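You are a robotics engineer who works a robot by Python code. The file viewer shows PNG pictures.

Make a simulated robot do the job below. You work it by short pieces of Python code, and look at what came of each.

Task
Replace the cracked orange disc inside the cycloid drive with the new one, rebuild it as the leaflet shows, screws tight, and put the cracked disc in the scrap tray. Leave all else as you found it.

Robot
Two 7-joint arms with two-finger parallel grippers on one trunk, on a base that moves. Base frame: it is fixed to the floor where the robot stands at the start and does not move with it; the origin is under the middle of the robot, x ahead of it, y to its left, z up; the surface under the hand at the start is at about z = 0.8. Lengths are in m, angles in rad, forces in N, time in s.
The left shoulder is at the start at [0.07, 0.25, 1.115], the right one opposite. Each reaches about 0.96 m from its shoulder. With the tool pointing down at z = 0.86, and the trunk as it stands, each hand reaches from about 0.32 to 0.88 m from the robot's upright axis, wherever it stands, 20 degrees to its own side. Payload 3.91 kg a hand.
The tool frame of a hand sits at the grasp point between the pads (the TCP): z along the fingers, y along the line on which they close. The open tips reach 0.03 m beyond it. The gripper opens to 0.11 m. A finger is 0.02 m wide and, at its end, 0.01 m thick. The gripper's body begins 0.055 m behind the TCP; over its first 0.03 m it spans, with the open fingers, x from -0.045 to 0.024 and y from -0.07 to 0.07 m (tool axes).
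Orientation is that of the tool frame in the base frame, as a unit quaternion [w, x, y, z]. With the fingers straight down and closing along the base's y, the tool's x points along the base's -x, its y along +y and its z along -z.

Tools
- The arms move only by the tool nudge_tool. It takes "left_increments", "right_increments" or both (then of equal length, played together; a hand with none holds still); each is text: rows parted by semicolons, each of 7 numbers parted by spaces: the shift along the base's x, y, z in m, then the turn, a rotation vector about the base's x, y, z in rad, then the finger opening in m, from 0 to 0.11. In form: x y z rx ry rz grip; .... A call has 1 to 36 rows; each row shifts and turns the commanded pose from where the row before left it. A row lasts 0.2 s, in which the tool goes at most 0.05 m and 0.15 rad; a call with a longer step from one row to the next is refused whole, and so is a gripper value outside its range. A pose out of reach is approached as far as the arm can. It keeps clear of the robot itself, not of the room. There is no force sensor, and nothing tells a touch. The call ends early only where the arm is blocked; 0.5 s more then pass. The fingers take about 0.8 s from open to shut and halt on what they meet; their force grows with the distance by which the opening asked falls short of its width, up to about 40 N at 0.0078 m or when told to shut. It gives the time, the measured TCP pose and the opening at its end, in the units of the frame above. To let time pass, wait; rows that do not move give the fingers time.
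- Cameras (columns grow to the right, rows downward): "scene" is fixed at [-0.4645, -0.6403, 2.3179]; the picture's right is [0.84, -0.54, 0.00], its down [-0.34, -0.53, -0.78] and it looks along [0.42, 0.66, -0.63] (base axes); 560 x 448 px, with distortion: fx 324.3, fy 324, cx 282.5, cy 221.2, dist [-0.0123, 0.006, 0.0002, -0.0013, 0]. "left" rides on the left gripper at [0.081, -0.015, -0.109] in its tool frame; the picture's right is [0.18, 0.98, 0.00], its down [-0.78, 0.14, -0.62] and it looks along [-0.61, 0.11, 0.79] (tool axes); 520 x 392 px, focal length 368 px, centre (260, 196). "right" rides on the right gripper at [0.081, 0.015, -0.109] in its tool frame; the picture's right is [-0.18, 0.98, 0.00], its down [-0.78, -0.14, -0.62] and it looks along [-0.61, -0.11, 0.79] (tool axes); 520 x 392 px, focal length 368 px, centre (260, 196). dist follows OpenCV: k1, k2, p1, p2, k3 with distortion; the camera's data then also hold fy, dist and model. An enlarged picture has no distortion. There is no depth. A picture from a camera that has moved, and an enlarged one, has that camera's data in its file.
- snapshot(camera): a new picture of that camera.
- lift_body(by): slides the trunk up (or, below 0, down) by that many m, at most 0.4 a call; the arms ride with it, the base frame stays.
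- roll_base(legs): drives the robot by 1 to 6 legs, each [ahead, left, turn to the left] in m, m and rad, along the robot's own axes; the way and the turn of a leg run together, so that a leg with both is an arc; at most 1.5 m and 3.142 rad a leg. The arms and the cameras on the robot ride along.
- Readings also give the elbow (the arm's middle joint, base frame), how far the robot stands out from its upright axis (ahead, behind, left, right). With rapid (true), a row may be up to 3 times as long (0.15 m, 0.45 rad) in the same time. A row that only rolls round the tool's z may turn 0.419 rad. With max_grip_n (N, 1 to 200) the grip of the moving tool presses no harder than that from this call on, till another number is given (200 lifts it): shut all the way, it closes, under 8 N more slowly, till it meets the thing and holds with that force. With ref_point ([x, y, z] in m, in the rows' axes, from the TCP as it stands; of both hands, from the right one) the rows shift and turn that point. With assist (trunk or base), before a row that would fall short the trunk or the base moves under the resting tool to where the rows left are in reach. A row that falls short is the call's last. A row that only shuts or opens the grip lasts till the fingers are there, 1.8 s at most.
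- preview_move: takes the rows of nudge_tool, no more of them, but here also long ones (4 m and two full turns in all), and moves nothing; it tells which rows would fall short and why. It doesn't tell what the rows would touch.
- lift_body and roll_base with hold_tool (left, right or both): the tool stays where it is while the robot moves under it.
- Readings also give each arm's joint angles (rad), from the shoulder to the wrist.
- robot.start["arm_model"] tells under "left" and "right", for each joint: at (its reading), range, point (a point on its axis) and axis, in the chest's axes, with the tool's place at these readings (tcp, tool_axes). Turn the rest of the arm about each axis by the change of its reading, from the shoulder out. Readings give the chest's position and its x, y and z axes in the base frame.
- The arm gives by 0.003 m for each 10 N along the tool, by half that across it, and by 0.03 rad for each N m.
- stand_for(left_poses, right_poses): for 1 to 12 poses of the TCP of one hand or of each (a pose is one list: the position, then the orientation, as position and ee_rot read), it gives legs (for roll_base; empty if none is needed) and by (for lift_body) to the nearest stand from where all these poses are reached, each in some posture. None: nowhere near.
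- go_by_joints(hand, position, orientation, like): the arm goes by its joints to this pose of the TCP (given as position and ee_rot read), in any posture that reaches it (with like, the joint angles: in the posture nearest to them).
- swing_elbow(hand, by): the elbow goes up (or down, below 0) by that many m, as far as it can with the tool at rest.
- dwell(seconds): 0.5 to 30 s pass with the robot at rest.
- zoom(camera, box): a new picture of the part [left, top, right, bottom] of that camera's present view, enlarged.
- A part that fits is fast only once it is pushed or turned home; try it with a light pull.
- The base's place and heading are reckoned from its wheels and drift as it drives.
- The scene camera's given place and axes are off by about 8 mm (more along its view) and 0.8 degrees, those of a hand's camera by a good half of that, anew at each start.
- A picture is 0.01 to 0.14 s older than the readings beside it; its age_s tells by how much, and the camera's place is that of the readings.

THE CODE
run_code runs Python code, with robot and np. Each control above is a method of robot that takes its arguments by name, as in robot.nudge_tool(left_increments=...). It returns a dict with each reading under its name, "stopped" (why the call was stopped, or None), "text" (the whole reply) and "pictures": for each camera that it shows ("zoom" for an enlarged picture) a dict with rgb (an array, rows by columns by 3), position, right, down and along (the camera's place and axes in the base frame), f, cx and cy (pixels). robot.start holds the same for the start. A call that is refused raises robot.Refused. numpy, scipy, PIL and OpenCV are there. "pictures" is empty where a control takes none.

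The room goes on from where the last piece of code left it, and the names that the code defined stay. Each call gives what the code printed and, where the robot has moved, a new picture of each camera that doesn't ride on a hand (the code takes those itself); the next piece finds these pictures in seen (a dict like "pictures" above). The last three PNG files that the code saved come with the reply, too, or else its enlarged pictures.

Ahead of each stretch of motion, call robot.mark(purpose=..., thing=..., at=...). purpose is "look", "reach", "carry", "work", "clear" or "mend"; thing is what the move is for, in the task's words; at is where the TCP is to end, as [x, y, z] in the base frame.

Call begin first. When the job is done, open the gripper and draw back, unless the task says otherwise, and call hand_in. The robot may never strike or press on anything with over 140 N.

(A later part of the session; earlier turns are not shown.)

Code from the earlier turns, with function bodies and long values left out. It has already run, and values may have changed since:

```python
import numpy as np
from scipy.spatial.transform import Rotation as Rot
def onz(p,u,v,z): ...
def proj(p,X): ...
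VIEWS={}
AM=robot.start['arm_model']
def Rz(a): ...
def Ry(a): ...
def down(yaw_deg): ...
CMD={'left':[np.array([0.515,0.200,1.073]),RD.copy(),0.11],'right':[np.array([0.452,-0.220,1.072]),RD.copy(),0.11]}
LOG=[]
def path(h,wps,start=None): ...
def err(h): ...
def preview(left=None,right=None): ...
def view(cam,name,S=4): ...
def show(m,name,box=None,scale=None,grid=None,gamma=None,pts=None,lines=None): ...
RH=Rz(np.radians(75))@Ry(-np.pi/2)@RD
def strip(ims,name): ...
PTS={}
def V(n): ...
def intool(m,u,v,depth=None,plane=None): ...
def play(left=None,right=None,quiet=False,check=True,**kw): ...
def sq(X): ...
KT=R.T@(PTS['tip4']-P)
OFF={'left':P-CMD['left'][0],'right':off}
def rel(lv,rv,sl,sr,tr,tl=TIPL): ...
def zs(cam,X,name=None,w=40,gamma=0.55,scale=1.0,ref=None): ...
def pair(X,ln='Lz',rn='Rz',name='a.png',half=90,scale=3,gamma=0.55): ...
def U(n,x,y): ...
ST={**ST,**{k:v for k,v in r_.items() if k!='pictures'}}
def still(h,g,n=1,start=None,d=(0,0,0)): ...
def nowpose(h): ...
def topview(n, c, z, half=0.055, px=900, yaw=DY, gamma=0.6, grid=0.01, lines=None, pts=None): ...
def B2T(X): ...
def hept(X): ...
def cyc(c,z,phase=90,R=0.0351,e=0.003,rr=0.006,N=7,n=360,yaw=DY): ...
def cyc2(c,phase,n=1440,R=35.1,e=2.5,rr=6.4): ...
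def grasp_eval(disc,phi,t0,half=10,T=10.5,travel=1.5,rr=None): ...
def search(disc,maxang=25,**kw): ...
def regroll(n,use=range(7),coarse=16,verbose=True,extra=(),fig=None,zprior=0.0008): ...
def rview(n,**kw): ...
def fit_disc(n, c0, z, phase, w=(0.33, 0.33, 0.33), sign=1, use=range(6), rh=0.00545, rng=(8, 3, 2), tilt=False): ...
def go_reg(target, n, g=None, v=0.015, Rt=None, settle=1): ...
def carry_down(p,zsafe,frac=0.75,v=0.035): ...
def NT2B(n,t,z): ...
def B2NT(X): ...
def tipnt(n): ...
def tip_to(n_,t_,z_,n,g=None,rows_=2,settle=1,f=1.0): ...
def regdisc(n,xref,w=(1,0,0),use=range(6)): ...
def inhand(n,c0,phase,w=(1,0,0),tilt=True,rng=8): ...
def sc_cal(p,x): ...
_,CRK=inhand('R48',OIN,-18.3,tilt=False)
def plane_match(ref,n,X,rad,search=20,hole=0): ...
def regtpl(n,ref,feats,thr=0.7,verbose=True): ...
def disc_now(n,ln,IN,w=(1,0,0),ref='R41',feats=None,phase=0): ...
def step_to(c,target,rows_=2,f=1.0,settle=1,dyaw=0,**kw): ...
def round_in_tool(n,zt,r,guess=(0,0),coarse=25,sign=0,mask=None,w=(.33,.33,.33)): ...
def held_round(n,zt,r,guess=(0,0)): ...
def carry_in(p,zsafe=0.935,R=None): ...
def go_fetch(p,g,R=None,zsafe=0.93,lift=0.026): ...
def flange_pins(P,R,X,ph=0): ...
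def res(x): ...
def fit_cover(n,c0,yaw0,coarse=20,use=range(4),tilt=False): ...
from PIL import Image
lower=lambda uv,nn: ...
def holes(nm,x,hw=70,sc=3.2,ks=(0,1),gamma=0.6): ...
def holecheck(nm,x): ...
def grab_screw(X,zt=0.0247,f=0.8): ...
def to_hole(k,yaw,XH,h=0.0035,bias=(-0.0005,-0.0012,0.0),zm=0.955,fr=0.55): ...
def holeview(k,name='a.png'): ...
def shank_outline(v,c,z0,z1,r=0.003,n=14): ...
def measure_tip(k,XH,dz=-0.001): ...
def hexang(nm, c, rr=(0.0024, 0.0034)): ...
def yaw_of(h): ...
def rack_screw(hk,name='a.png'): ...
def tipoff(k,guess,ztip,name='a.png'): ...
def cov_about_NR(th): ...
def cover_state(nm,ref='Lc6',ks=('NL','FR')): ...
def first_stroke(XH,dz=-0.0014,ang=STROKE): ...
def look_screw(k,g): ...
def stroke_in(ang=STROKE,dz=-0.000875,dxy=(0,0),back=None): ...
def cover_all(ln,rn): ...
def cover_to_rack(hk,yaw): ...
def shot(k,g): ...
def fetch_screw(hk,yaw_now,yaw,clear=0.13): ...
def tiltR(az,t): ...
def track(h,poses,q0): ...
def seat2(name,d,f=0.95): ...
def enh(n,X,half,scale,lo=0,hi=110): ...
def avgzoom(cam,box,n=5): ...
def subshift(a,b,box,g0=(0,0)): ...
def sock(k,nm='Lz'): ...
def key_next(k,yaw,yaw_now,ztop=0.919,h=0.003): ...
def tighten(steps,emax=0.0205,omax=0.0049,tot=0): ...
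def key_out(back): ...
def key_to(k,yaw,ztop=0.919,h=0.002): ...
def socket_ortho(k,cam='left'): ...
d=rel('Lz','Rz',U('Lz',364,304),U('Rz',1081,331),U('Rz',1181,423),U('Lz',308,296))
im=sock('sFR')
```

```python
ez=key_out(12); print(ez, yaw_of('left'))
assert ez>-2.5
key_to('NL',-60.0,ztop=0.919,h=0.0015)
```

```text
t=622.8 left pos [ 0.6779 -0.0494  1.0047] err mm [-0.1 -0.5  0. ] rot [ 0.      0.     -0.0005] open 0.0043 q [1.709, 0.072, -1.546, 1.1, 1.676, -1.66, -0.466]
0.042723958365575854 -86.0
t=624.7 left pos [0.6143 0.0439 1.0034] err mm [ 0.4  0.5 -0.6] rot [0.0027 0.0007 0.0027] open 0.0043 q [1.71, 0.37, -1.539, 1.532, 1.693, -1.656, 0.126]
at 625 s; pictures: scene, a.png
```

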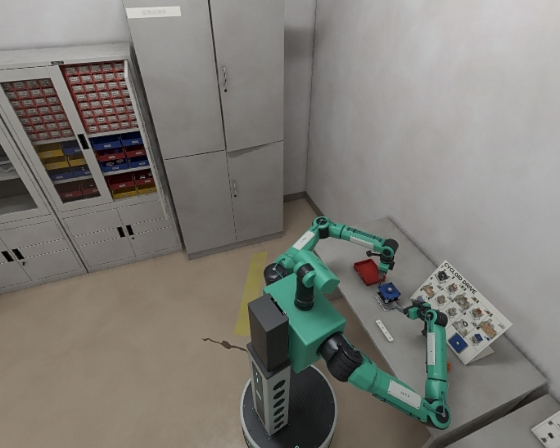

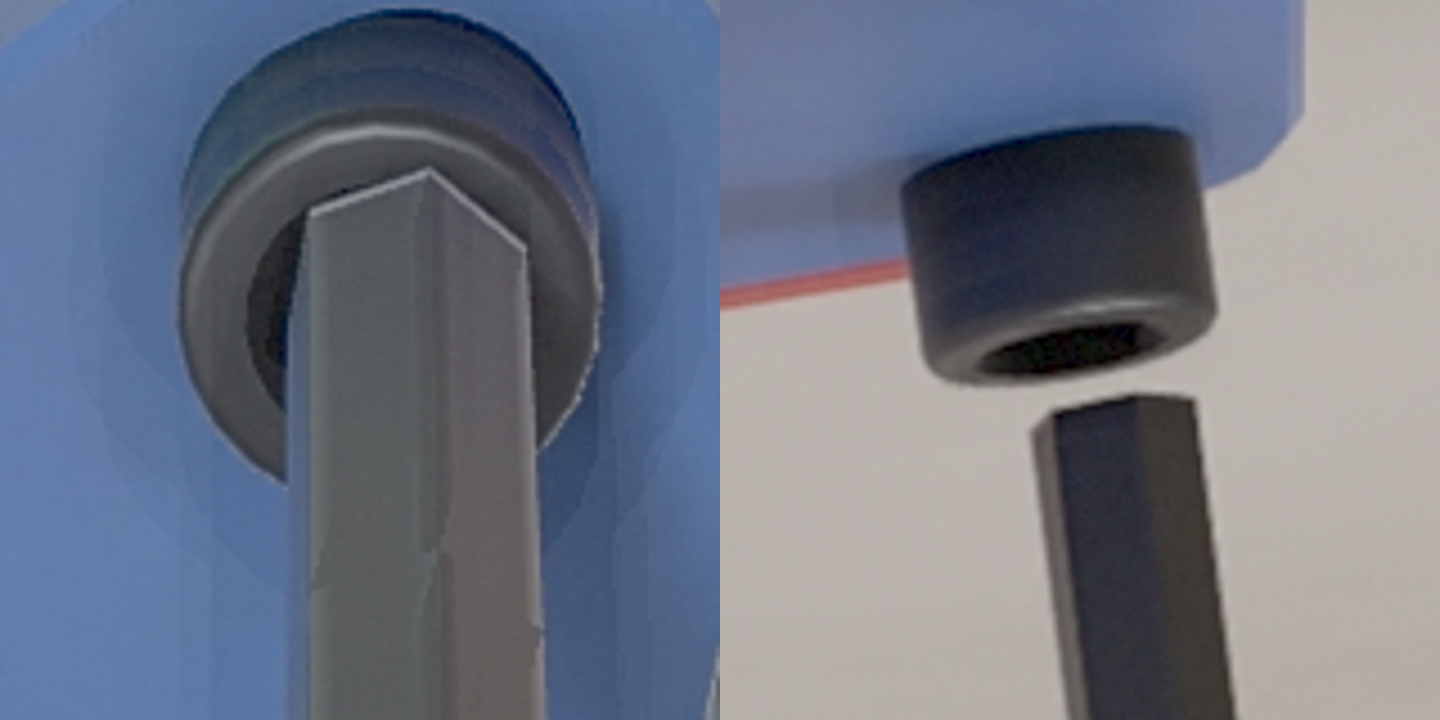

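```python
d=rel('Lz','Rz',U('Lz',391,310),U('Rz',1070,342),U('Rz',1115,416),U('Lz',410,295))
play(left=path('left',[dict(d=(0.6*d[0],0.6*d[1],d[2]+0.0013),n=1),dict(n=1)]))
pair(PTS['sNL']+[0,0,0.002],half=80,scale=4.5)
```

```text
screw [0.6174 0.0377 0.9002] tip [0.6167 0.039  0.9025] screw-tip mm [ 0.7133 -1.318  -2.3713] miss 0.28401262455719234 0.1352713713142135
t=625.1 left pos [0.6129 0.0429 1.0015] err mm [-1.4  0.3 -1.4] rot [0.0037 0.0025 0.0027] open 0.0043 q [1.707, 0.368, -1.541, 1.532, 1.691, -1.655, 0.127]
at 625 s; pictures: scene, a.png
```

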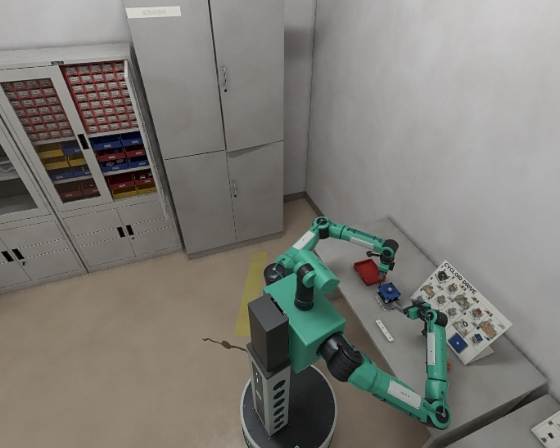

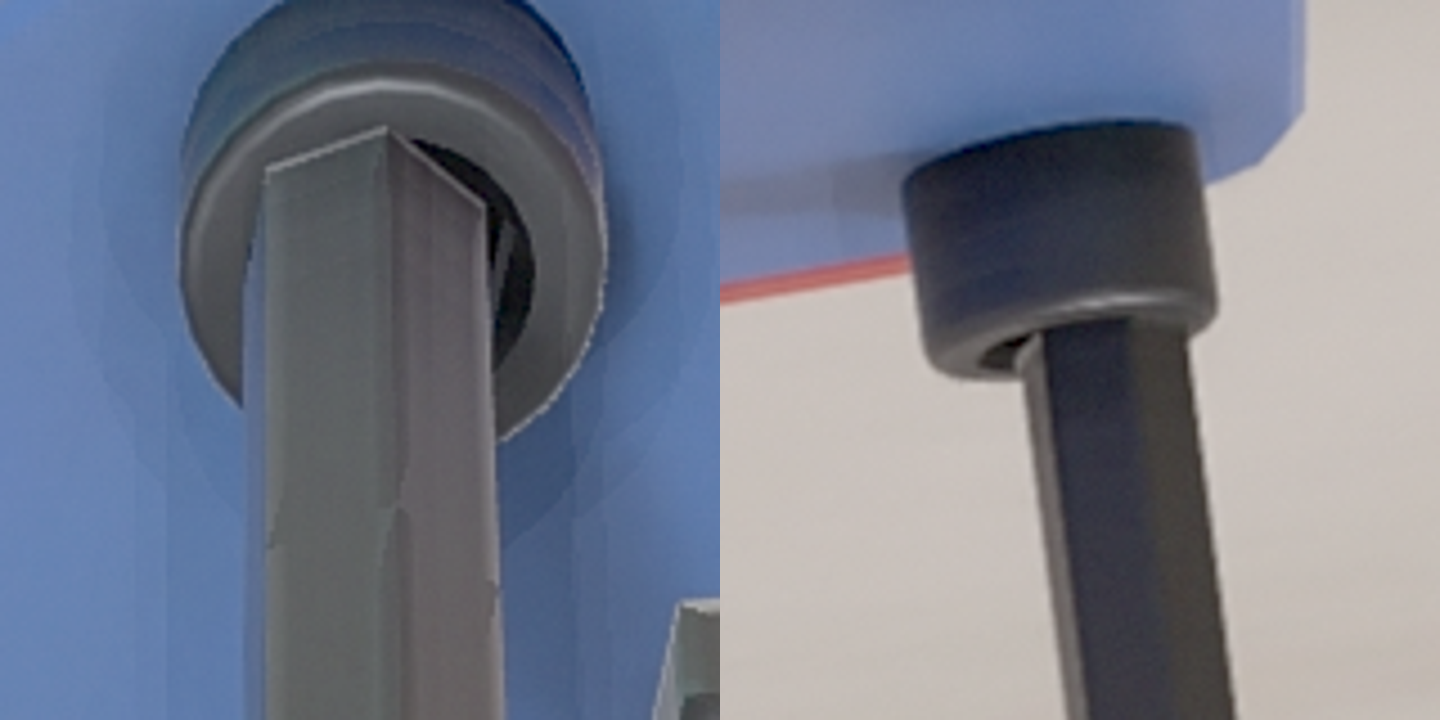

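```python
d=rel('Lz','Rz',U('Lz',393,263),U('Rz',1072,336),U('Rz',1104,339),U('Lz',368,253))
robot.mark(purpose='work',thing='screw sNL: seat the hex key and tighten',at=list(CMD['left'][0]+[0,0,-0.004]))
play(left=path('left',[dict(d=(0.85*d[0],0.85*d[1],0.0002),n=1),dict(n=1),dict(d=(0,0,-0.0052),n=3,ease=False),dict(n=1)]))
pair(PTS['sNL']+[0,0,0.002],half=80,scale=4.5,name='b.png')
assert ST['left_position'][2]<1.0003
tot=tighten([13,6,6,7,8,8,8,8],emax=0.04,omax=0.0053)
im=sock('sNL'); zs('right',PTS['sNL'],'Rz')
strip([im,show('Rz',None,(160,96,360,296),scale=3,gamma=0.6,grid=0)],'a.png')
```

```text
screw [0.6173 0.0384 0.8998] tip [0.6164 0.0384 0.9002] screw-tip mm [ 0.8714  0.0357 -0.377 ] miss 0.6085448765216711 0.4290101085515487
t=626.4 left pos [0.6133 0.0424 0.9987] err mm [-1.7 -0.3  0.8] rot [ 0.0017 -0.001   0.0027] open 0.0043 q [1.702, 0.368, -1.543, 1.534, 1.684, -1.649, 0.127]
turned 13 t 627.3 err [-1.6  0.3  0.9] [0.0012 0.0016 0.0171] open 0.0043
turned 19 t 628.0 err [-1.8  0.   0.9] [0.0028 0.0003 0.0178] open 0.0043
turned 25 t 628.6 err [-1.  -1.2  1.7] [ 0.0072 -0.0039  0.0288] open 0.0052
turned 32 t 629.2 err [-1.4 -0.8  1.3] [ 0.0056 -0.0029  0.0236] open 0.0071
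at 629 s; pictures: scene, b.png, a.png
```

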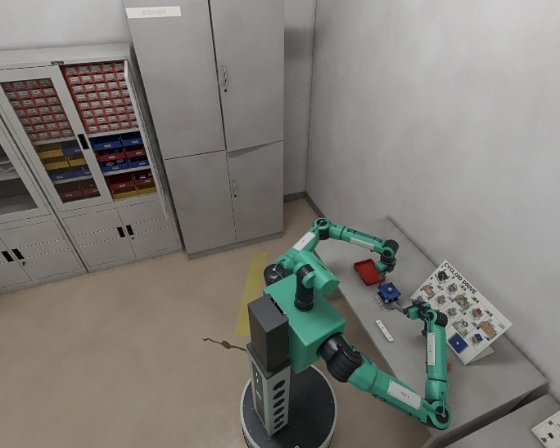

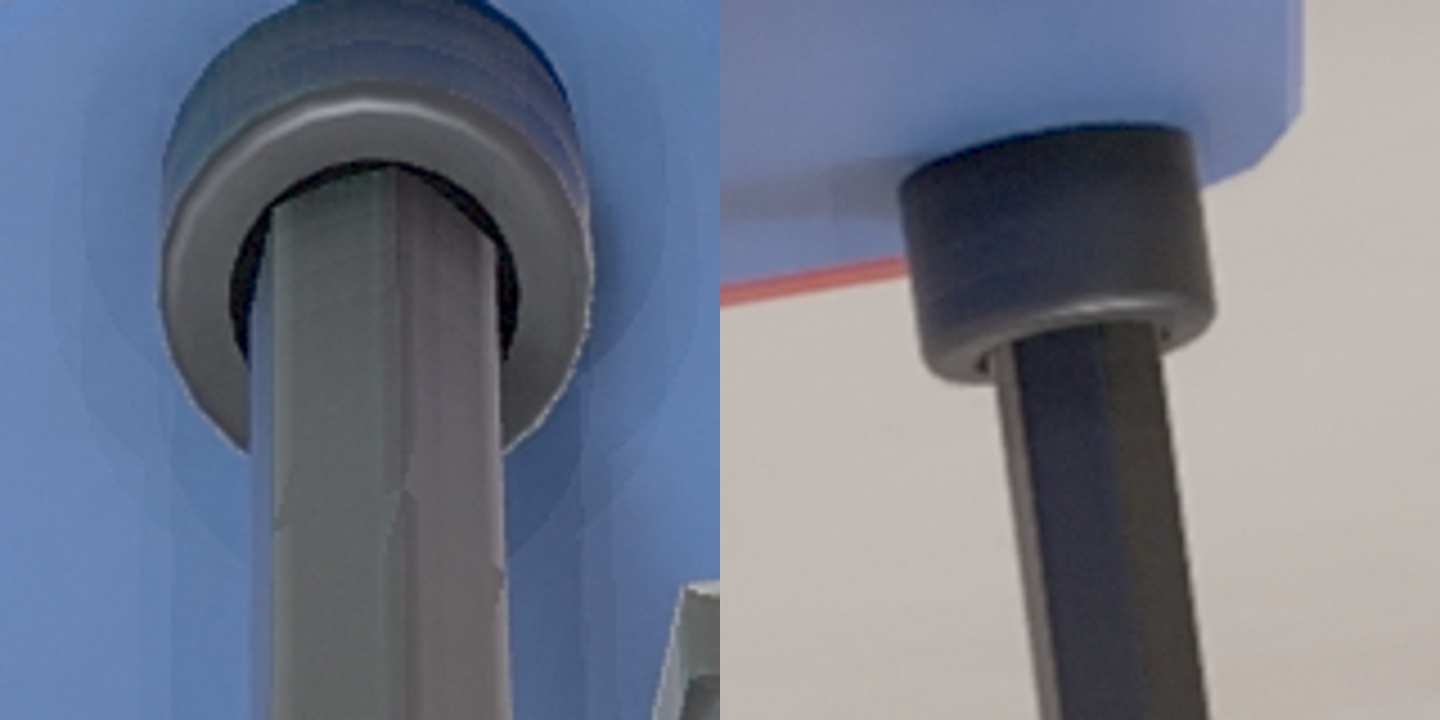

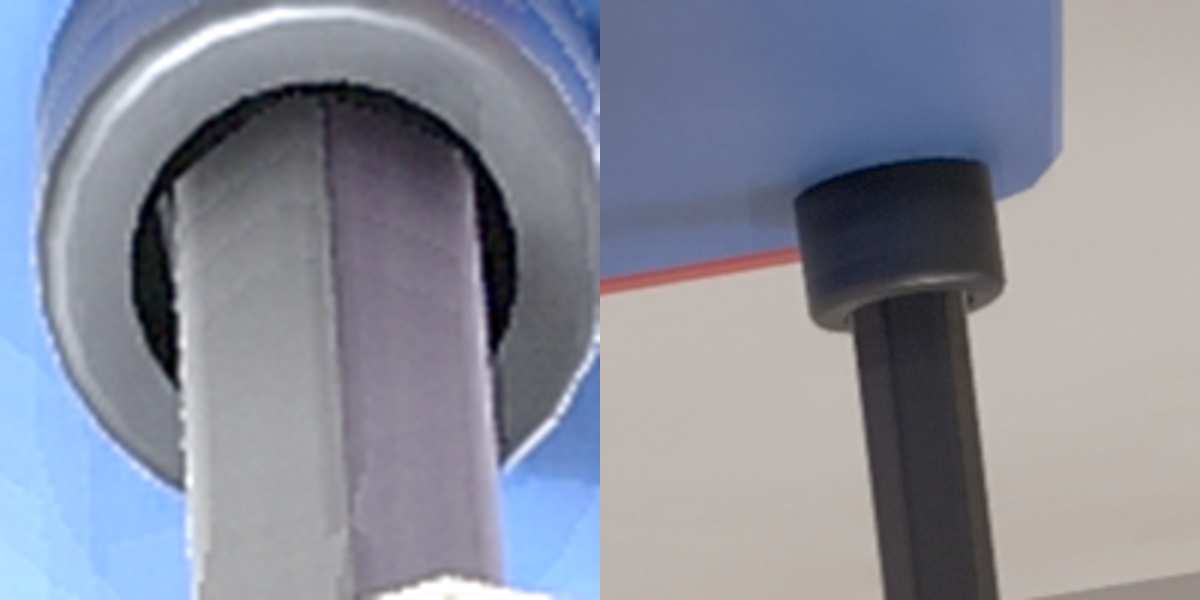

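```python
ez=key_out(15); print(ez, yaw_of('left'))
assert ez>-2.5
print([np.round(x,4) for x in LOG[6][1]['right']],[np.round(x,4) for x in LOG[6][1]['left']],[np.round(x,4) for x in LOG[2][1]['right']])
pL=np.array([0.5604,-0.0286,1.052]); pR=np.array(LOG[6][1]['right'][0]); dR=RH[:,2]
robot.mark(purpose='carry',thing='hex key to the right hand',at=list(pL))
Lr=path('left',[dict(d=(0,0,0.012),n=1),dict(p=pL,R=down(-15),w=0.145)])
Rr=path('right',[dict(p=pR-0.062*dR,R=RH,g=0.032,n=len(Lr)-2),dict(p=pR,n=3)])
print(len(Lr),len(Rr)); preview(left=Lr+[Lr[-1]]*(len(Rr)-len(Lr)),right=Rr)
print(np.round(track('right',Rr,ST['right_joint angles']),2))
Image.fromarray(np.zeros((8,8,3),np.uint8)).save('blank.png')
```

```text
t=631.1 left pos [0.615  0.0433 1.004 ] err mm [-2.  -0.2 -0.9] rot [ 0.0016 -0.0012  0.0013] open 0.0041 q [1.695, 0.368, -1.52, 1.527, 1.676, -1.669, -0.176]
-0.9283439809391059 -77.0
[array([ 0.562 , -0.0602,  0.979 ]), array([[-0.    , -0.9659,  0.2588],
       [-0.    ,  0.2588,  0.9659],
       [-1.    ,  0.    , -0.    ]]), np.float64(0.0)] [array([ 0.5604, -0.0286,  1.052 ]), array([[-0.9659,  0.2588,  0.    ],
       [ 0.2588,  0.9659,  0.    ],
       [ 0.    ,  0.    , -1.    ]]), np.float64(0.0)] [array([ 0.4568, -0.4536,  0.8311]), array([[-0.8625,  0.506 ,  0.    ],
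       [ 0.506 ,  0.8625,  0.    ],
       [ 0.    ,  0.    , -1.    ]]), np.float64(0.0)]
10 13
every row is in reach
[[ 0.89  0.85 -0.73  1.88 -1.37  1.09  2.52  0.  ]
 [ 0.83  0.85 -0.7   1.9  -1.34  1.03  2.5   0.  ]
 [ 0.78  0.85 -0.67  1.92 -1.31  0.96  2.47  0.  ]
 [ 0.72  0.85 -0.64  1.94 -1.29  0.91  2.43  0.  ]
 [ 0.67  0.84 -0.61  1.96 -1.26  0.85  2.39  0.  ]
 [ 0.61  0.82 -0.57  1.98 -1.22  0.8   2.34  0.  ]
 [ 0.55  0.79 -0.54  1.99 -1.19  0.76  2.29  0.  ]
 [ 0.49  0.76 -0.5   2.   -1.16  0.73  2.23  0.  ]
 [ 0.46  0.74 -0.48  2.   -1.14  0.71  2.2   0.  ]
 [ 0.48  0.73 -0.51  2.   -1.16  0.7   2.21  0.  ]
 [ 0.52  0.69 -0.55  1.99 -1.21  0.67  2.25  0.  ]
 [ 0.55  0.66 -0.6   1.97 -1.26  0.65  2.28  0.  ]
 [ 0.57  0.64 -0.62  1.97 -1.29  0.64  2.3   0.  ]]
at 631 s; pictures: scene, blank.png
```

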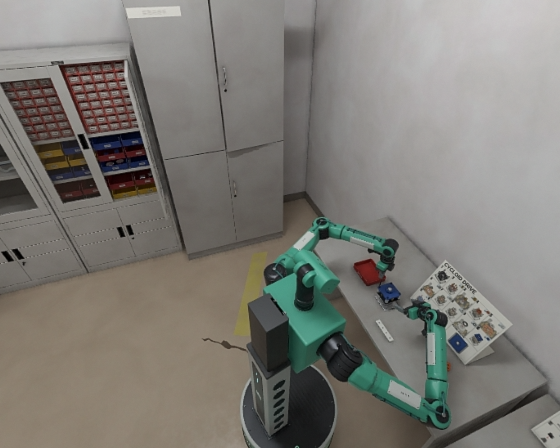

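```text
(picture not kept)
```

```python
def jpts(h,q):
    a=AM[h]; T=np.eye(4); out=[]; C=np.array(ST['chest axes']).T
    for i in range(7):
        ax=np.array(a['axis'][i]);ax=ax/np.linalg.norm(ax);pt=np.array(a['point'][i])
        out.append(np.array(ST['chest position'])+C@(T[:3,:3]@pt+T[:3,3]))
        Rj=Rot.from_rotvec(ax*(q[i]-a['at'][i])).as_matrix(); M=np.eye(4);M[:3,:3]=Rj;M[:3,3]=pt-Rj@pt; T=T@M
    return np.array(out)
tr=track('right',Rr,ST['right_joint angles'])
print(ST['right_elbow'])
for i in (0,8,12): print(np.round(jpts('right',tr[i,:7])[[3,4,5]],3))
m=seen['scene']; 
z=robot.zoom(camera='scene',box=[330,250,500,448])['pictures']['zoom']; Image.fromarray(z['rgb']).save('a.png')
for uv in [(307,238),(432,445)]:
    try: print(onz(m,*uv,0.7995))
    except Exception as e: print(e)
```

```text
[0.2941, -0.5443, 0.9529]
[[ 0.292 -0.543  0.949]
 [ 0.386 -0.478  0.986]
 [ 0.553 -0.315  1.08 ]]
[[ 0.221 -0.514  0.849]
 [ 0.319 -0.453  0.883]
 [ 0.497 -0.304  0.979]]
[[ 0.262 -0.48   0.843]
 [ 0.352 -0.409  0.879]
 [ 0.513 -0.244  0.979]]
[0.6014 0.6955 0.7995]
[ 0.2858 -0.5859  0.7995]
at 631 s; pictures: a.png
```

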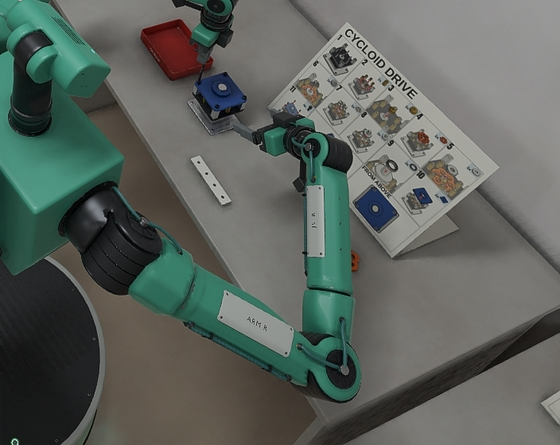

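```python
PRa,RRa=nowpose('right'); RRc=CMD['right'][1]
RLh=RRc@RH.T@down(-15)
tipT=PRa+RRc@np.array([0.030,0,0.0262]); pLh=tipT-RLh@KT-OFF['left']; print(tipT,pLh)
zR=RRc[:,2]
robot.mark(purpose='carry',thing='hex key to the right hand',at=list(pLh))
pre=pLh+0.022*zR+[0,0,0.006]
Lr=path('left',[dict(d=(0,0,0.016),n=1),dict(p=pre+[0,0,0.004],R=RLh,w=0.145),dict(p=pLh,n=2,ease=False),dict(n=1)])
print(np.array([P+R_@KT for P,R_,g in Lr]).round(3))
print(np.array([RRc.T@(P+R_@KT-PRa) for P,R_,g in Lr]).round(3))
Rr=[(CMD['right'][0],RRc,0.09-0.06*min(1,(i+1)/5)) for i in range(len(Lr))]
preview(left=Lr,right=Rr)
trl=track('left',Lr,ST['left_joint angles']); print(np.round(trl[-1],2), np.round(jpts('left',trl[-1,:7])[3],3))
Image.fromarray(np.zeros((8,8,3),np.uint8)).save('blank.png')
```

```text
[ 0.5901 -0.155   0.9388] [ 0.5954 -0.0963  1.0241]
[[ 0.619  0.037  0.918]
 [ 0.616  0.027  0.918]
 [ 0.61   0.009  0.919]
 [ 0.606 -0.011  0.92 ]
 [ 0.601 -0.03   0.922]
 [ 0.598 -0.05   0.924]
 [ 0.596 -0.069  0.926]
 [ 0.594 -0.089  0.928]
 [ 0.594 -0.108  0.931]
 [ 0.594 -0.127  0.934]
 [ 0.594 -0.136  0.936]
 [ 0.592 -0.145  0.937]
 [ 0.59  -0.154  0.938]
 [ 0.59  -0.154  0.938]]
[[-0.061  0.012  0.198]
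 [-0.055  0.013  0.19 ]
 [-0.045  0.014  0.174]
 [-0.035  0.015  0.156]
 [-0.025  0.015  0.139]
 [-0.016  0.014  0.121]
 [-0.007  0.012  0.104]
 [ 0.002  0.01   0.086]
 [ 0.01   0.006  0.069]
 [ 0.018  0.002  0.052]
 [ 0.022 -0.     0.044]
 [ 0.026 -0.     0.036]
 [ 0.03  -0.     0.027]
 [ 0.03  -0.     0.027]]
every row is in reach
[ 1.58  0.27 -1.4   1.46  1.89 -1.26  0.95  0.  ] [0.461 0.337 1.117]
at 631 s; pictures: scene, blank.png
```

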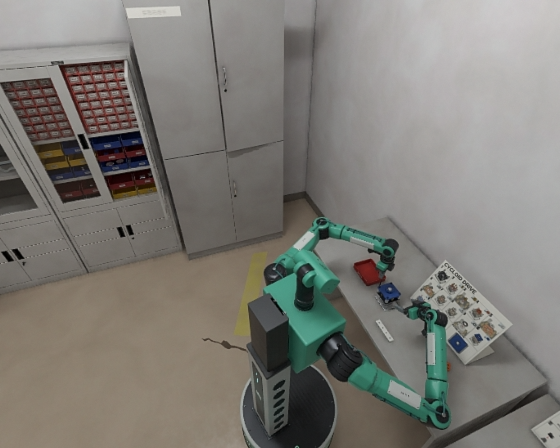

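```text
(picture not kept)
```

```python
play(left=Lr,right=Rr)
view('right','Rk0'); view('left','Lk5')
vr=V('Rk0'); PL,RL=nowpose('left'); PR,RR=nowpose('right'); tip=PL+RL@KT; print('tip in right tool',RR.T@(tip-PR)*1000)
a=show('Rk0',None,box=(600,100,1500,1100),gamma=0.6,scale=0.9,lines=[proj(vr,np.array([tip,tip-0.08*RL[:,2]])),proj(vr,np.array([PR+RR@[0.03,0,0.027],PR+RR@[-0.03,0,0.027]]))])
b=show('Lk5',None,box=(600,100,1500,1100),gamma=0.6,scale=0.9)
strip([a,b],'a.png')
```

```text
t=635.1 left pos [ 0.5952 -0.0958  1.0237] err mm [-0.2  0.5 -0.4] rot [0.0043 0.0029 0.0011] open 0.0041 q [1.574, 0.281, -1.398, 1.48, 1.887, -1.248, 0.963]
t=635.1 right pos [ 0.5877 -0.1585  0.9781] err mm [-2.3  1.5 -1.9] rot [0.0029 0.0018 0.0003] open 0.0297 q [0.895, 0.852, -0.744, 1.881, -1.382, 1.114, 2.532]
tip in right tool [30.5466  1.5067 28.4001]
at 635 s; pictures: scene, a.png
```

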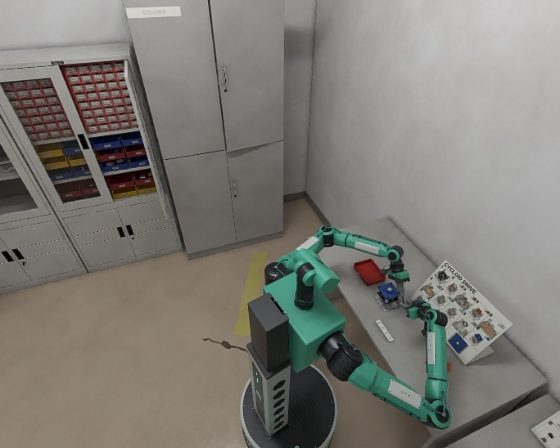

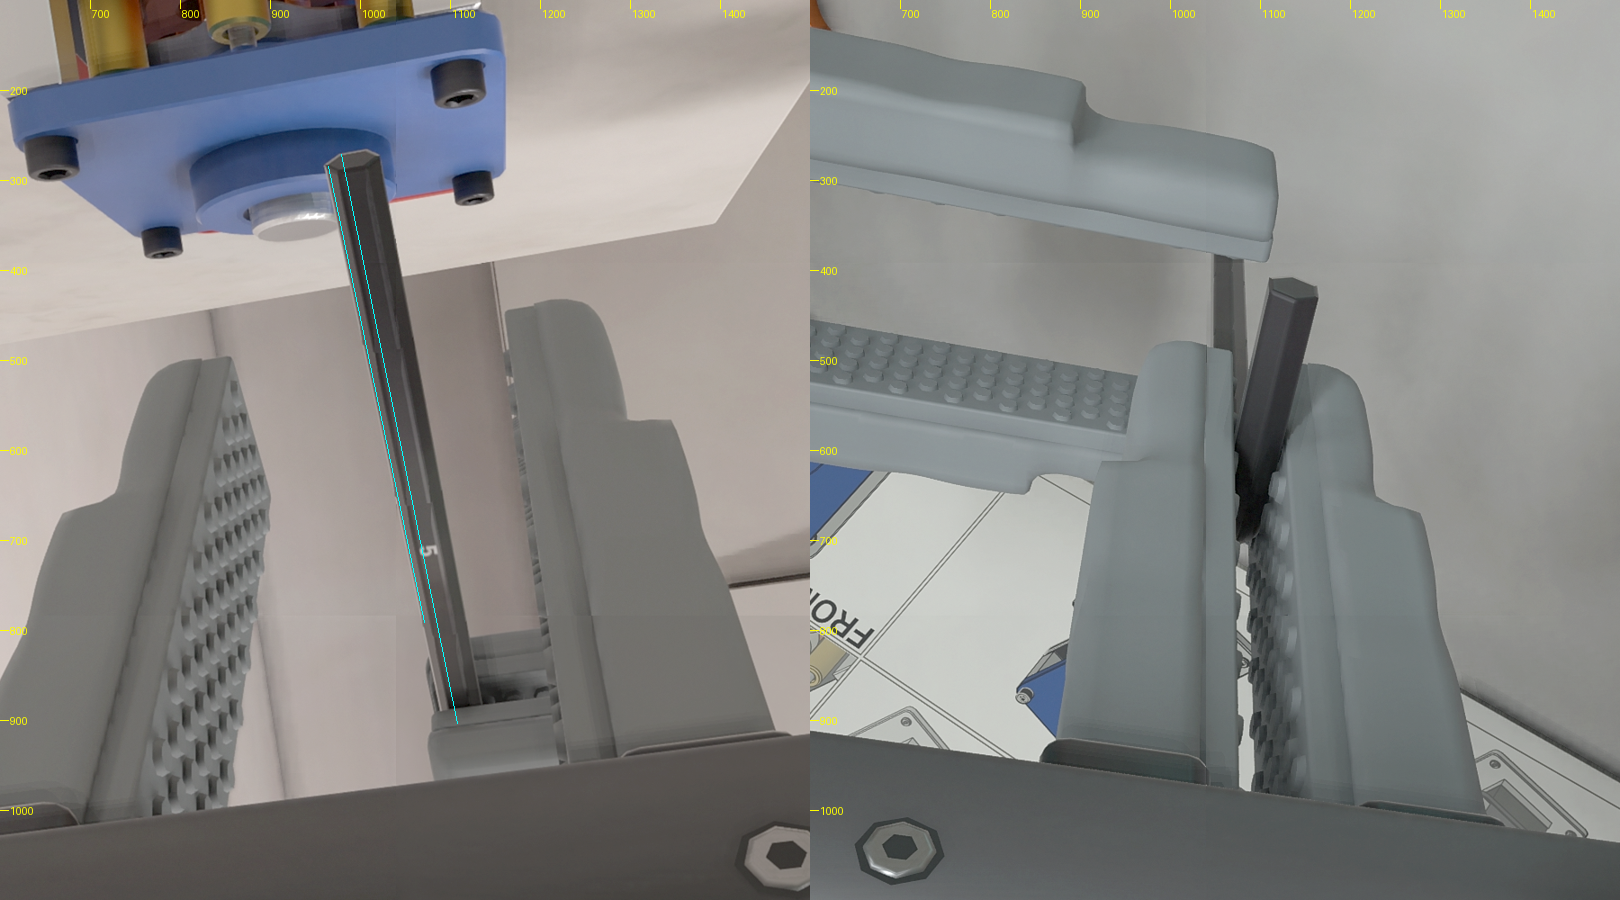

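```python
mL=VIEWS['Lk5']; mR=VIEWS['Rk0']
tp=intool(mR,993,277,plane=(2,0.027)); print('tip in right tool by right cam',tp*1000)
mid=intool(mR,1075,712,plane=(2,0.027)); print('label',mid*1000)
ft=intool(mL,1112,389,plane=(0,KT[0]+0.0125)); kx=intool(mL,1064,392,plane=(0,KT[0])); print('fingertip corner in left tool',ft*1000,'key',kx*1000)
# the original grasp, for comparison
for n in ['R3','R4','R5','L2','L3']:
    print(n,VIEWS[n]['st']['t'],VIEWS[n]['st']['right_opening'])
strip([show('R4',None,box=(600,100,1500,1100),gamma=0.6,scale=0.9),show('L3',None,box=(600,100,1500,1100),gamma=0.6,scale=0.9)],'a.png')
```

```text
tip in right tool by right cam [30.2742  2.7246 27.    ]
label [-18.9004   2.2401  27.    ]
fingertip corner in left tool [ 5.4498  3.9648 69.2974] key [-7.0502  0.1134 94.7894]
R3 6.4 0.0043
R4 11.0 0.0043
R5 12.0 0.0043
L2 11.0 0.0043
L3 12.0 0.0043
at 635 s; pictures: a.png
```

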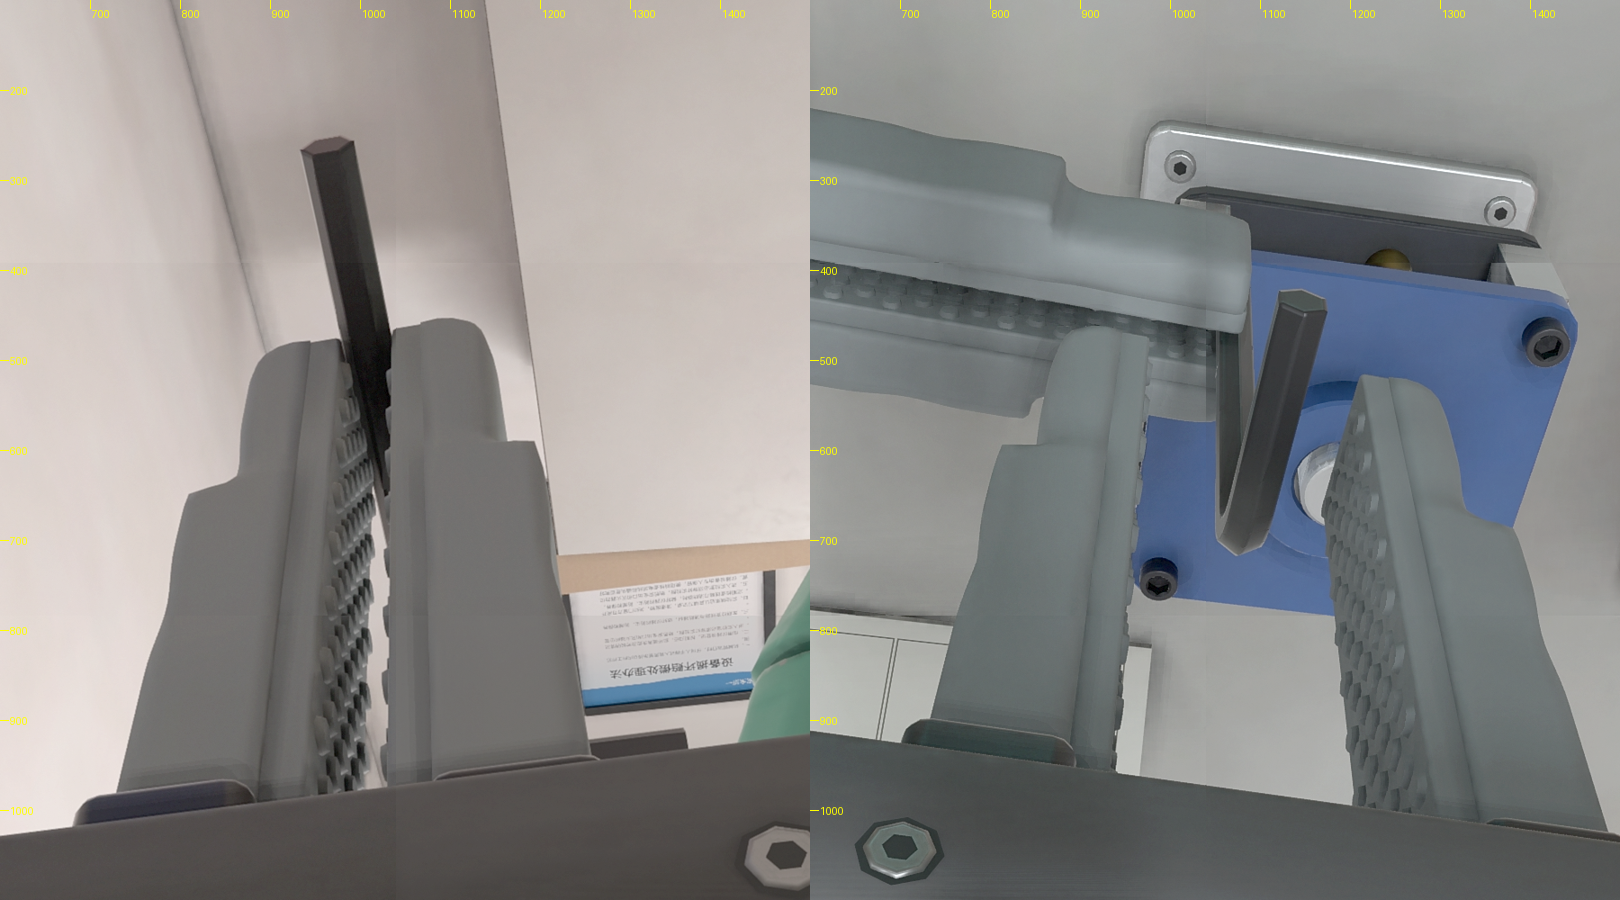

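```python
robot.mark(purpose='reach',thing='hex key',at=list(ST['right_position']))
dy=-0.0021*RRc[:,1]
Lr=path('left',[dict(d=dy,n=1),dict(n=1)])
Rr=still('right',0.014,2)
play(left=Lr,right=Rr,quiet=True,check=False)
play(right=still('right',0.0,1),max_grip_n=200,check=False)
print(err('left'),ST['left_opening'])
view('right','Rk1'); view('left','Lk6')
strip([show('Rk1',None,box=(600,100,1500,1100),gamma=0.6,scale=0.9),show('Lk6',None,box=(600,100,1500,1100),gamma=0.6,scale=0.9)],'a.png')
```

```text
t=636.6 right pos [ 0.5878 -0.158   0.9779] err mm [-2.2  2.  -2.1] rot [ 0.001  -0.0045  0.0033] open 0.0042 q [0.895, 0.852, -0.745, 1.883, -1.388, 1.112, 2.532]
(array([-1.591 ,  2.1973,  1.632 ]), array([0.0041, 0.001 , 0.0017])) 0.0041
at 637 s; pictures: scene, a.png
```

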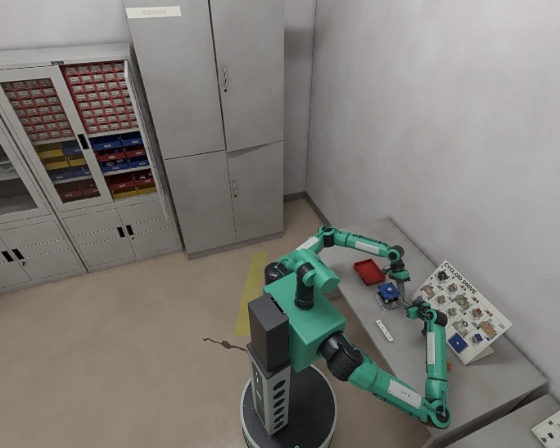

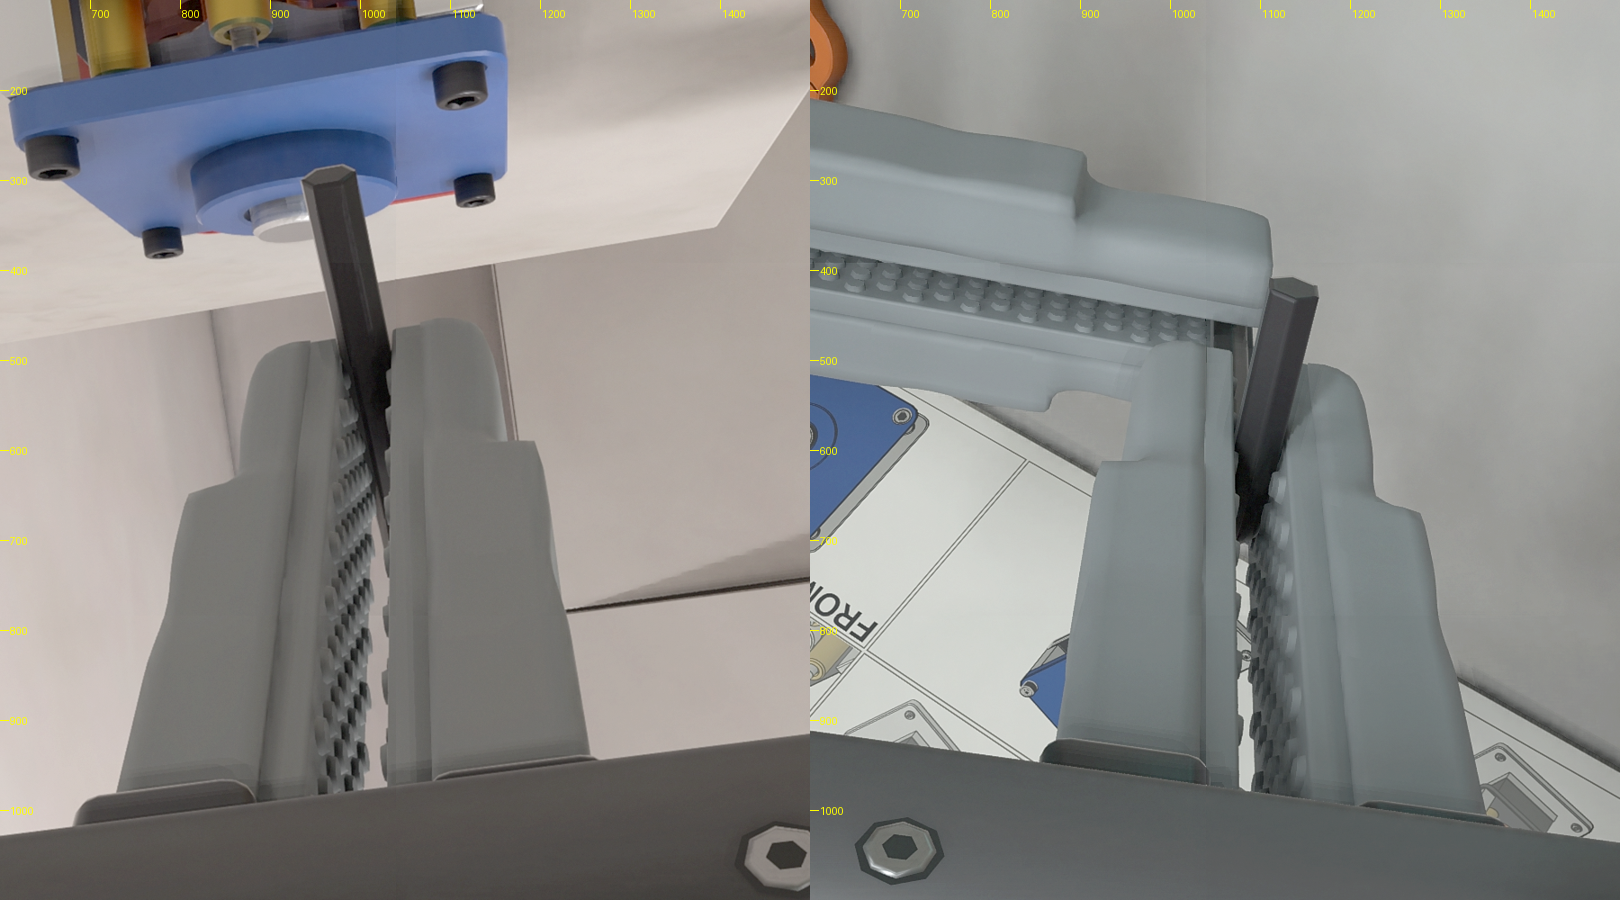

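```python
PLr=np.array([0.46,0.40,1.06]); RLr=tiltR(-58,25)
robot.mark(purpose='clear',thing='hex key',at=list(PLr))
zL=CMD['left'][1][:,2]
play(left=path('left',[dict(n=1,g=0.03,gnow=True),dict(d=-0.035*zL,n=2,ease=False)]),quiet=True)
assert 0.003<ST['right_opening']<0.006
pK=np.array([0.4555,-0.4530,0.8311]); P0=CMD['right'][0]
n=15; wt=np.ones(n); wt[0]=wt[-1]=.5; s=np.cumsum(wt)/wt.sum(); Rr=[]
for t in s:
    tl=56*max(0,1-t/0.75); rl=251.6*t
    R_=Rz(np.radians(78))@Ry(np.radians(-tl))@Rz(np.radians(rl))@down(0)
    P=P0+(pK+[0,0,0.03]-P0)*t; P[2]=P0[2]+(pK[2]+0.03-P0[2])*t**1.8
    Rr.append((P,R_,0.0))
Rr+=path('right',[dict(p=pK+[0,0,0.008],n=2,ease=False),dict(n=1)],start=Rr[-1])
print(np.degrees(Rot.from_matrix(Rr[-1][1]@down(-30.4).T).as_rotvec()), max(np.linalg.norm(Rot.from_matrix(b[1]@a[1].T).as_rotvec()) for a,b in zip(Rr,Rr[1:])))
Lr=path('left',[dict(p=PLr,R=RLr,g=0.08,n=15)])
tr=track('right',Rr,ST['right_joint angles']); print(np.round(tr[::3],2)); print([np.round(jpts('right',q_[:7])[3],2) for q_ in tr[::3]])
preview(left=Lr+[Lr[-1]]*(len(Rr)-len(Lr)),right=Rr)
view('right','Rk2'); show('Rk2','a.png',box=(600,100,1500,1100),gamma=0.6,scale=0.8)
```

```text
[0. 0. 0.] 0.32707259161192037
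[[ 0.91  0.87 -0.74  1.88 -1.39  1.16  2.39  0.  ]
 [ 0.95  0.98 -0.75  1.93 -1.45  1.39  1.49  0.01]
 [ 0.98  1.07 -0.8   1.98 -1.53  1.58  0.55  0.01]
 [ 0.98  1.17 -0.88  2.03 -1.66  1.72 -0.42  0.01]
 [ 0.91  1.33 -0.95  2.05 -1.71  1.62 -1.47  0.01]
 [ 0.85  1.41 -0.99  2.03 -1.73  1.5  -2.02  0.  ]]
[array([ 0.29, -0.55,  0.96]), array([ 0.27, -0.57,  0.99]), array([ 0.25, -0.6 ,  1.01]), array([ 0.22, -0.61,  1.03]), array([ 0.17, -0.63,  1.06]), array([ 0.14, -0.64,  1.07])]
every row is in reach
at 638 s; pictures: scene, a.png
```

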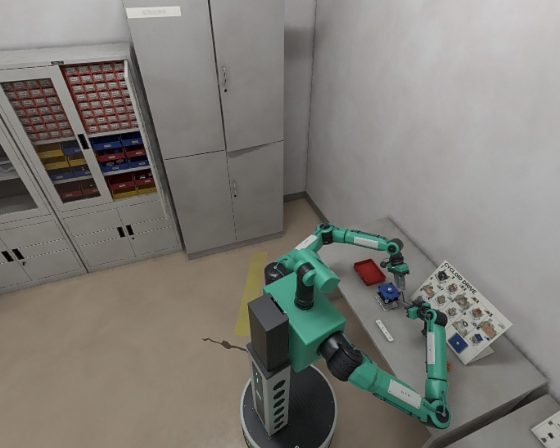

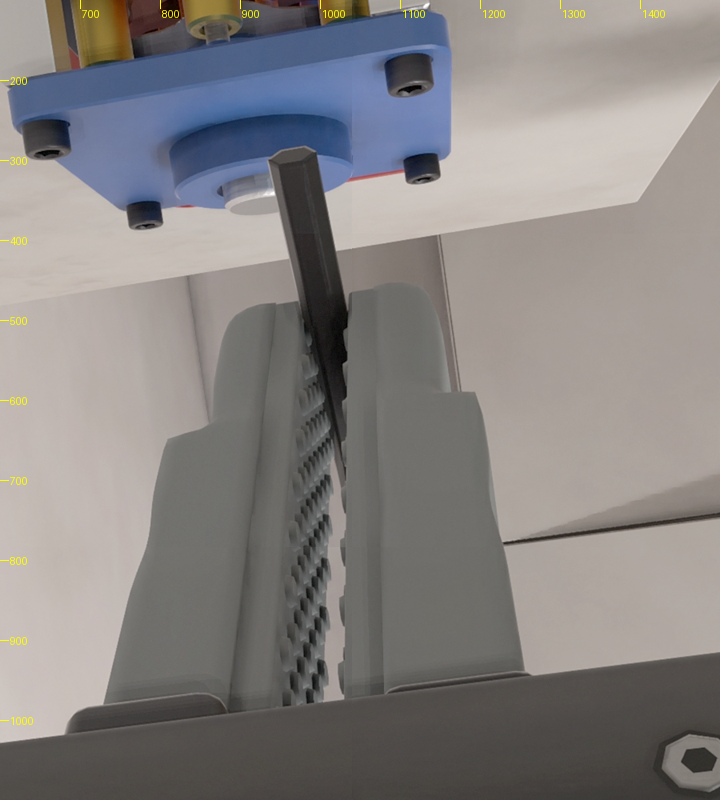

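```python
robot.mark(purpose='carry',thing='hex key back to its place',at=list(pK))
play(left=Lr,right=Rr,rapid=True)
view('right','Rk3'); view('left','Lf0')
v=V('Rk3'); o=[np.array([0.427,-0.4366,0.802]),np.array([0.505,-0.482,0.802])]
a=show('Rk3',None,box=(600,100,1500,1100),gamma=0.6,scale=0.8,lines=[proj(v,np.array(o))])
b=show('Lf0',None,box=(300,0,1800,1100),gamma=0.7,scale=0.73)
strip([a,b],'a.png')
z=robot.zoom(camera='scene',box=[385,340,455,396])['pictures']['zoom']; Image.fromarray(z['rgb']).save('b.png')
```

```text
t=642.8 left pos [0.4599 0.4004 1.0621] err mm [-0.1  0.4  2.1] rot [-0.0003  0.0031 -0.0017] open 0.0801 q [1.463, 1.517, -1.129, 2.084, 1.913, -1.463, -0.408]
t=642.8 right pos [ 0.4557 -0.4508  0.8379] err mm [ 0.2  2.2 -1.2] rot [ 0.0005  0.0019 -0.0016] open 0.0042 q [0.785, 1.4, -0.965, 2.026, -1.754, 1.47, -2.012]
at 643 s; pictures: scene, a.png, b.png
```

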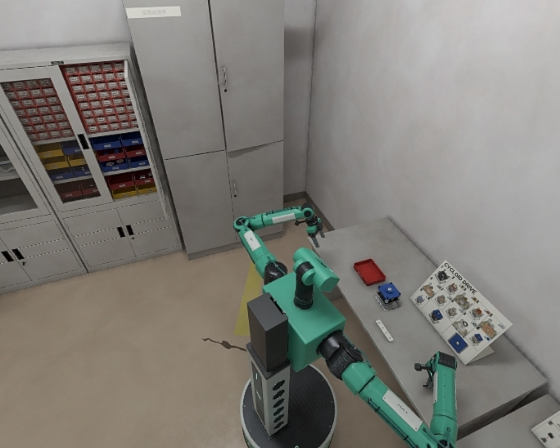

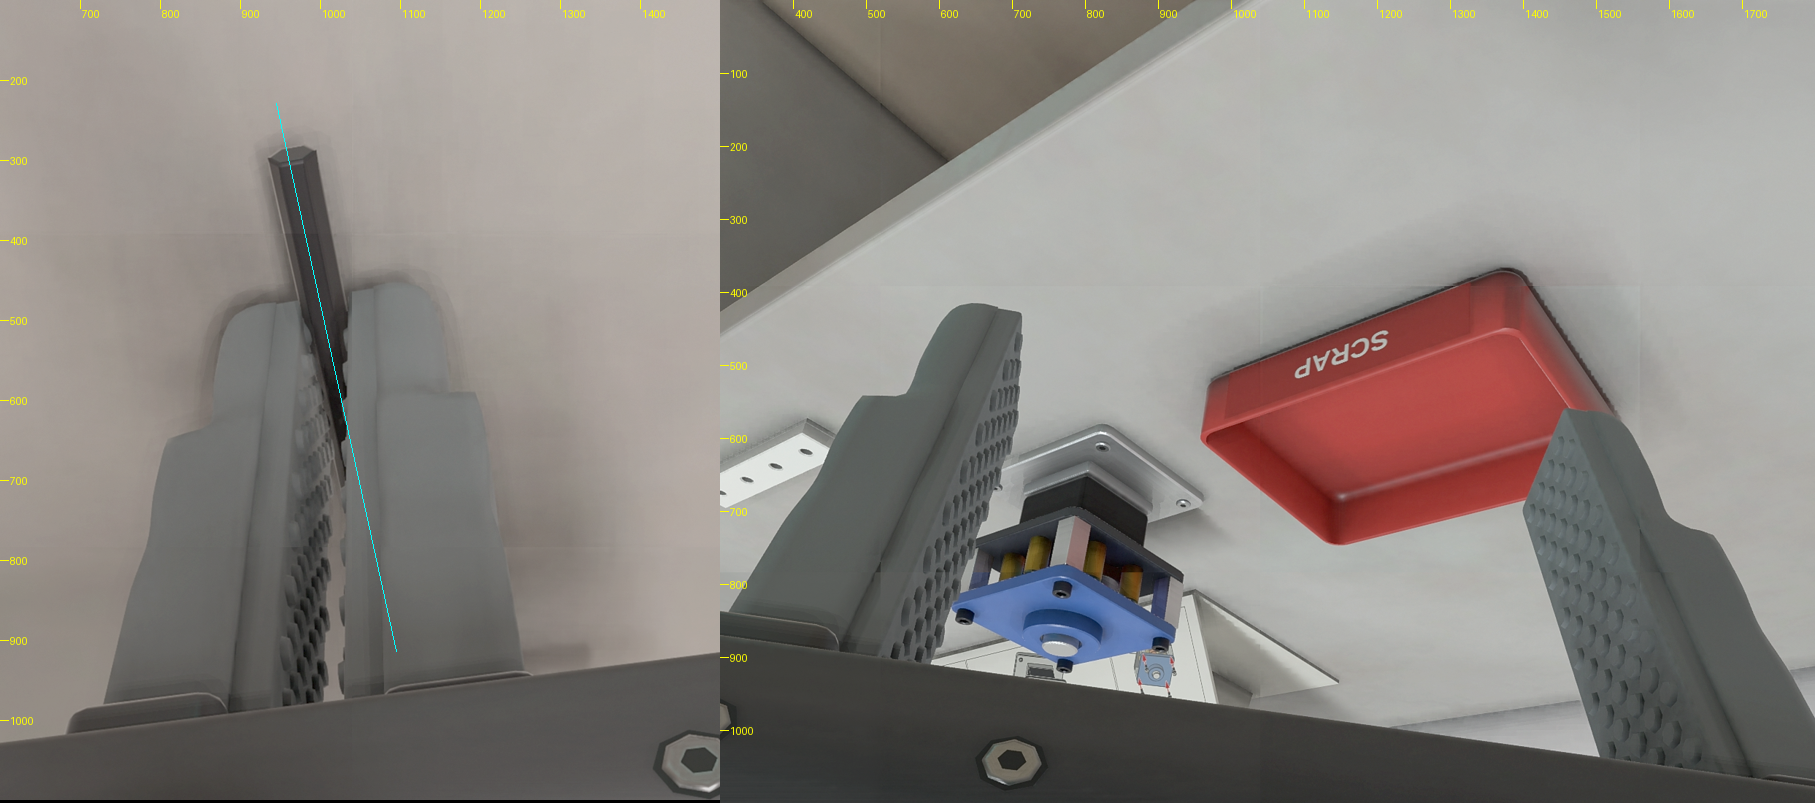

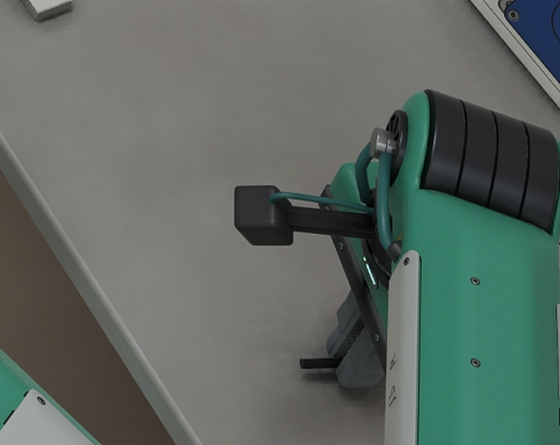

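```python
play(right=path('right',[dict(d=(-0.0005,-0.0005,-0.0075),n=2,ease=False),dict(n=1)]))
for L in LOG:
    st=L[0]; p=np.array(st['right_position'])
    if np.linalg.norm(p[:2]-[0.6,-0.426])<0.02:
        Rc=L[1]['right'][1]; print(st['t'],np.round(p,4),np.round(L[1]['right'][0],4),'yaw %.1f'%np.degrees(np.arctan2(-Rc[0,1],Rc[1,1])),st['right_opening'],L[1]['right'][2])
print(CRK)
m=V('Lf0')
pts={'a':(960,598),'b':(1385,445),'c':(1140,746)}
for z in (0.825,0.83,0.835): print(z,[np.round(B2T(onz(m,*uv,z))*1000,1) for uv in pts.values()])
print([np.round(B2T(onz(m,*uv,0.7995))*1000,1) for uv in [(971,522),(1385,366)]])
ims=[topview(n,np.array([0.68,0.19]),0.83,half=0.11,px=600,grid=0.02) for n in ['Lf0','L0','L1']]
strip(ims,'a.png')
```

```text
t=643.5 right pos [ 0.4543 -0.4507  0.8306] err mm [-0.7  2.8 -1. ] rot [ 0.0005  0.0019 -0.0016] open 0.0042 q [0.773, 1.398, -0.972, 2.023, -1.765, 1.452, -2.014]
[  0.5999  -0.4258   0.8066 -18.339 ]
0.825 [array([-34.7, 118.7, 825. ]), array([-35.1, 288.6, 825. ]), array([ 92.7, 116. , 825. ])]
0.83 [array([-40.2, 123.9, 830. ]), array([-40.5, 291. , 830. ]), array([ 85.2, 121.2, 830. ])]
0.835 [array([-45.7, 129. , 835. ]), array([-46. , 293.4, 835. ]), array([ 77.6, 126.4, 835. ])]
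[array([-44. , 127.8, 799.5]), array([-41.2, 291.8, 799.5])]
at 644 s; pictures: scene, a.png
```

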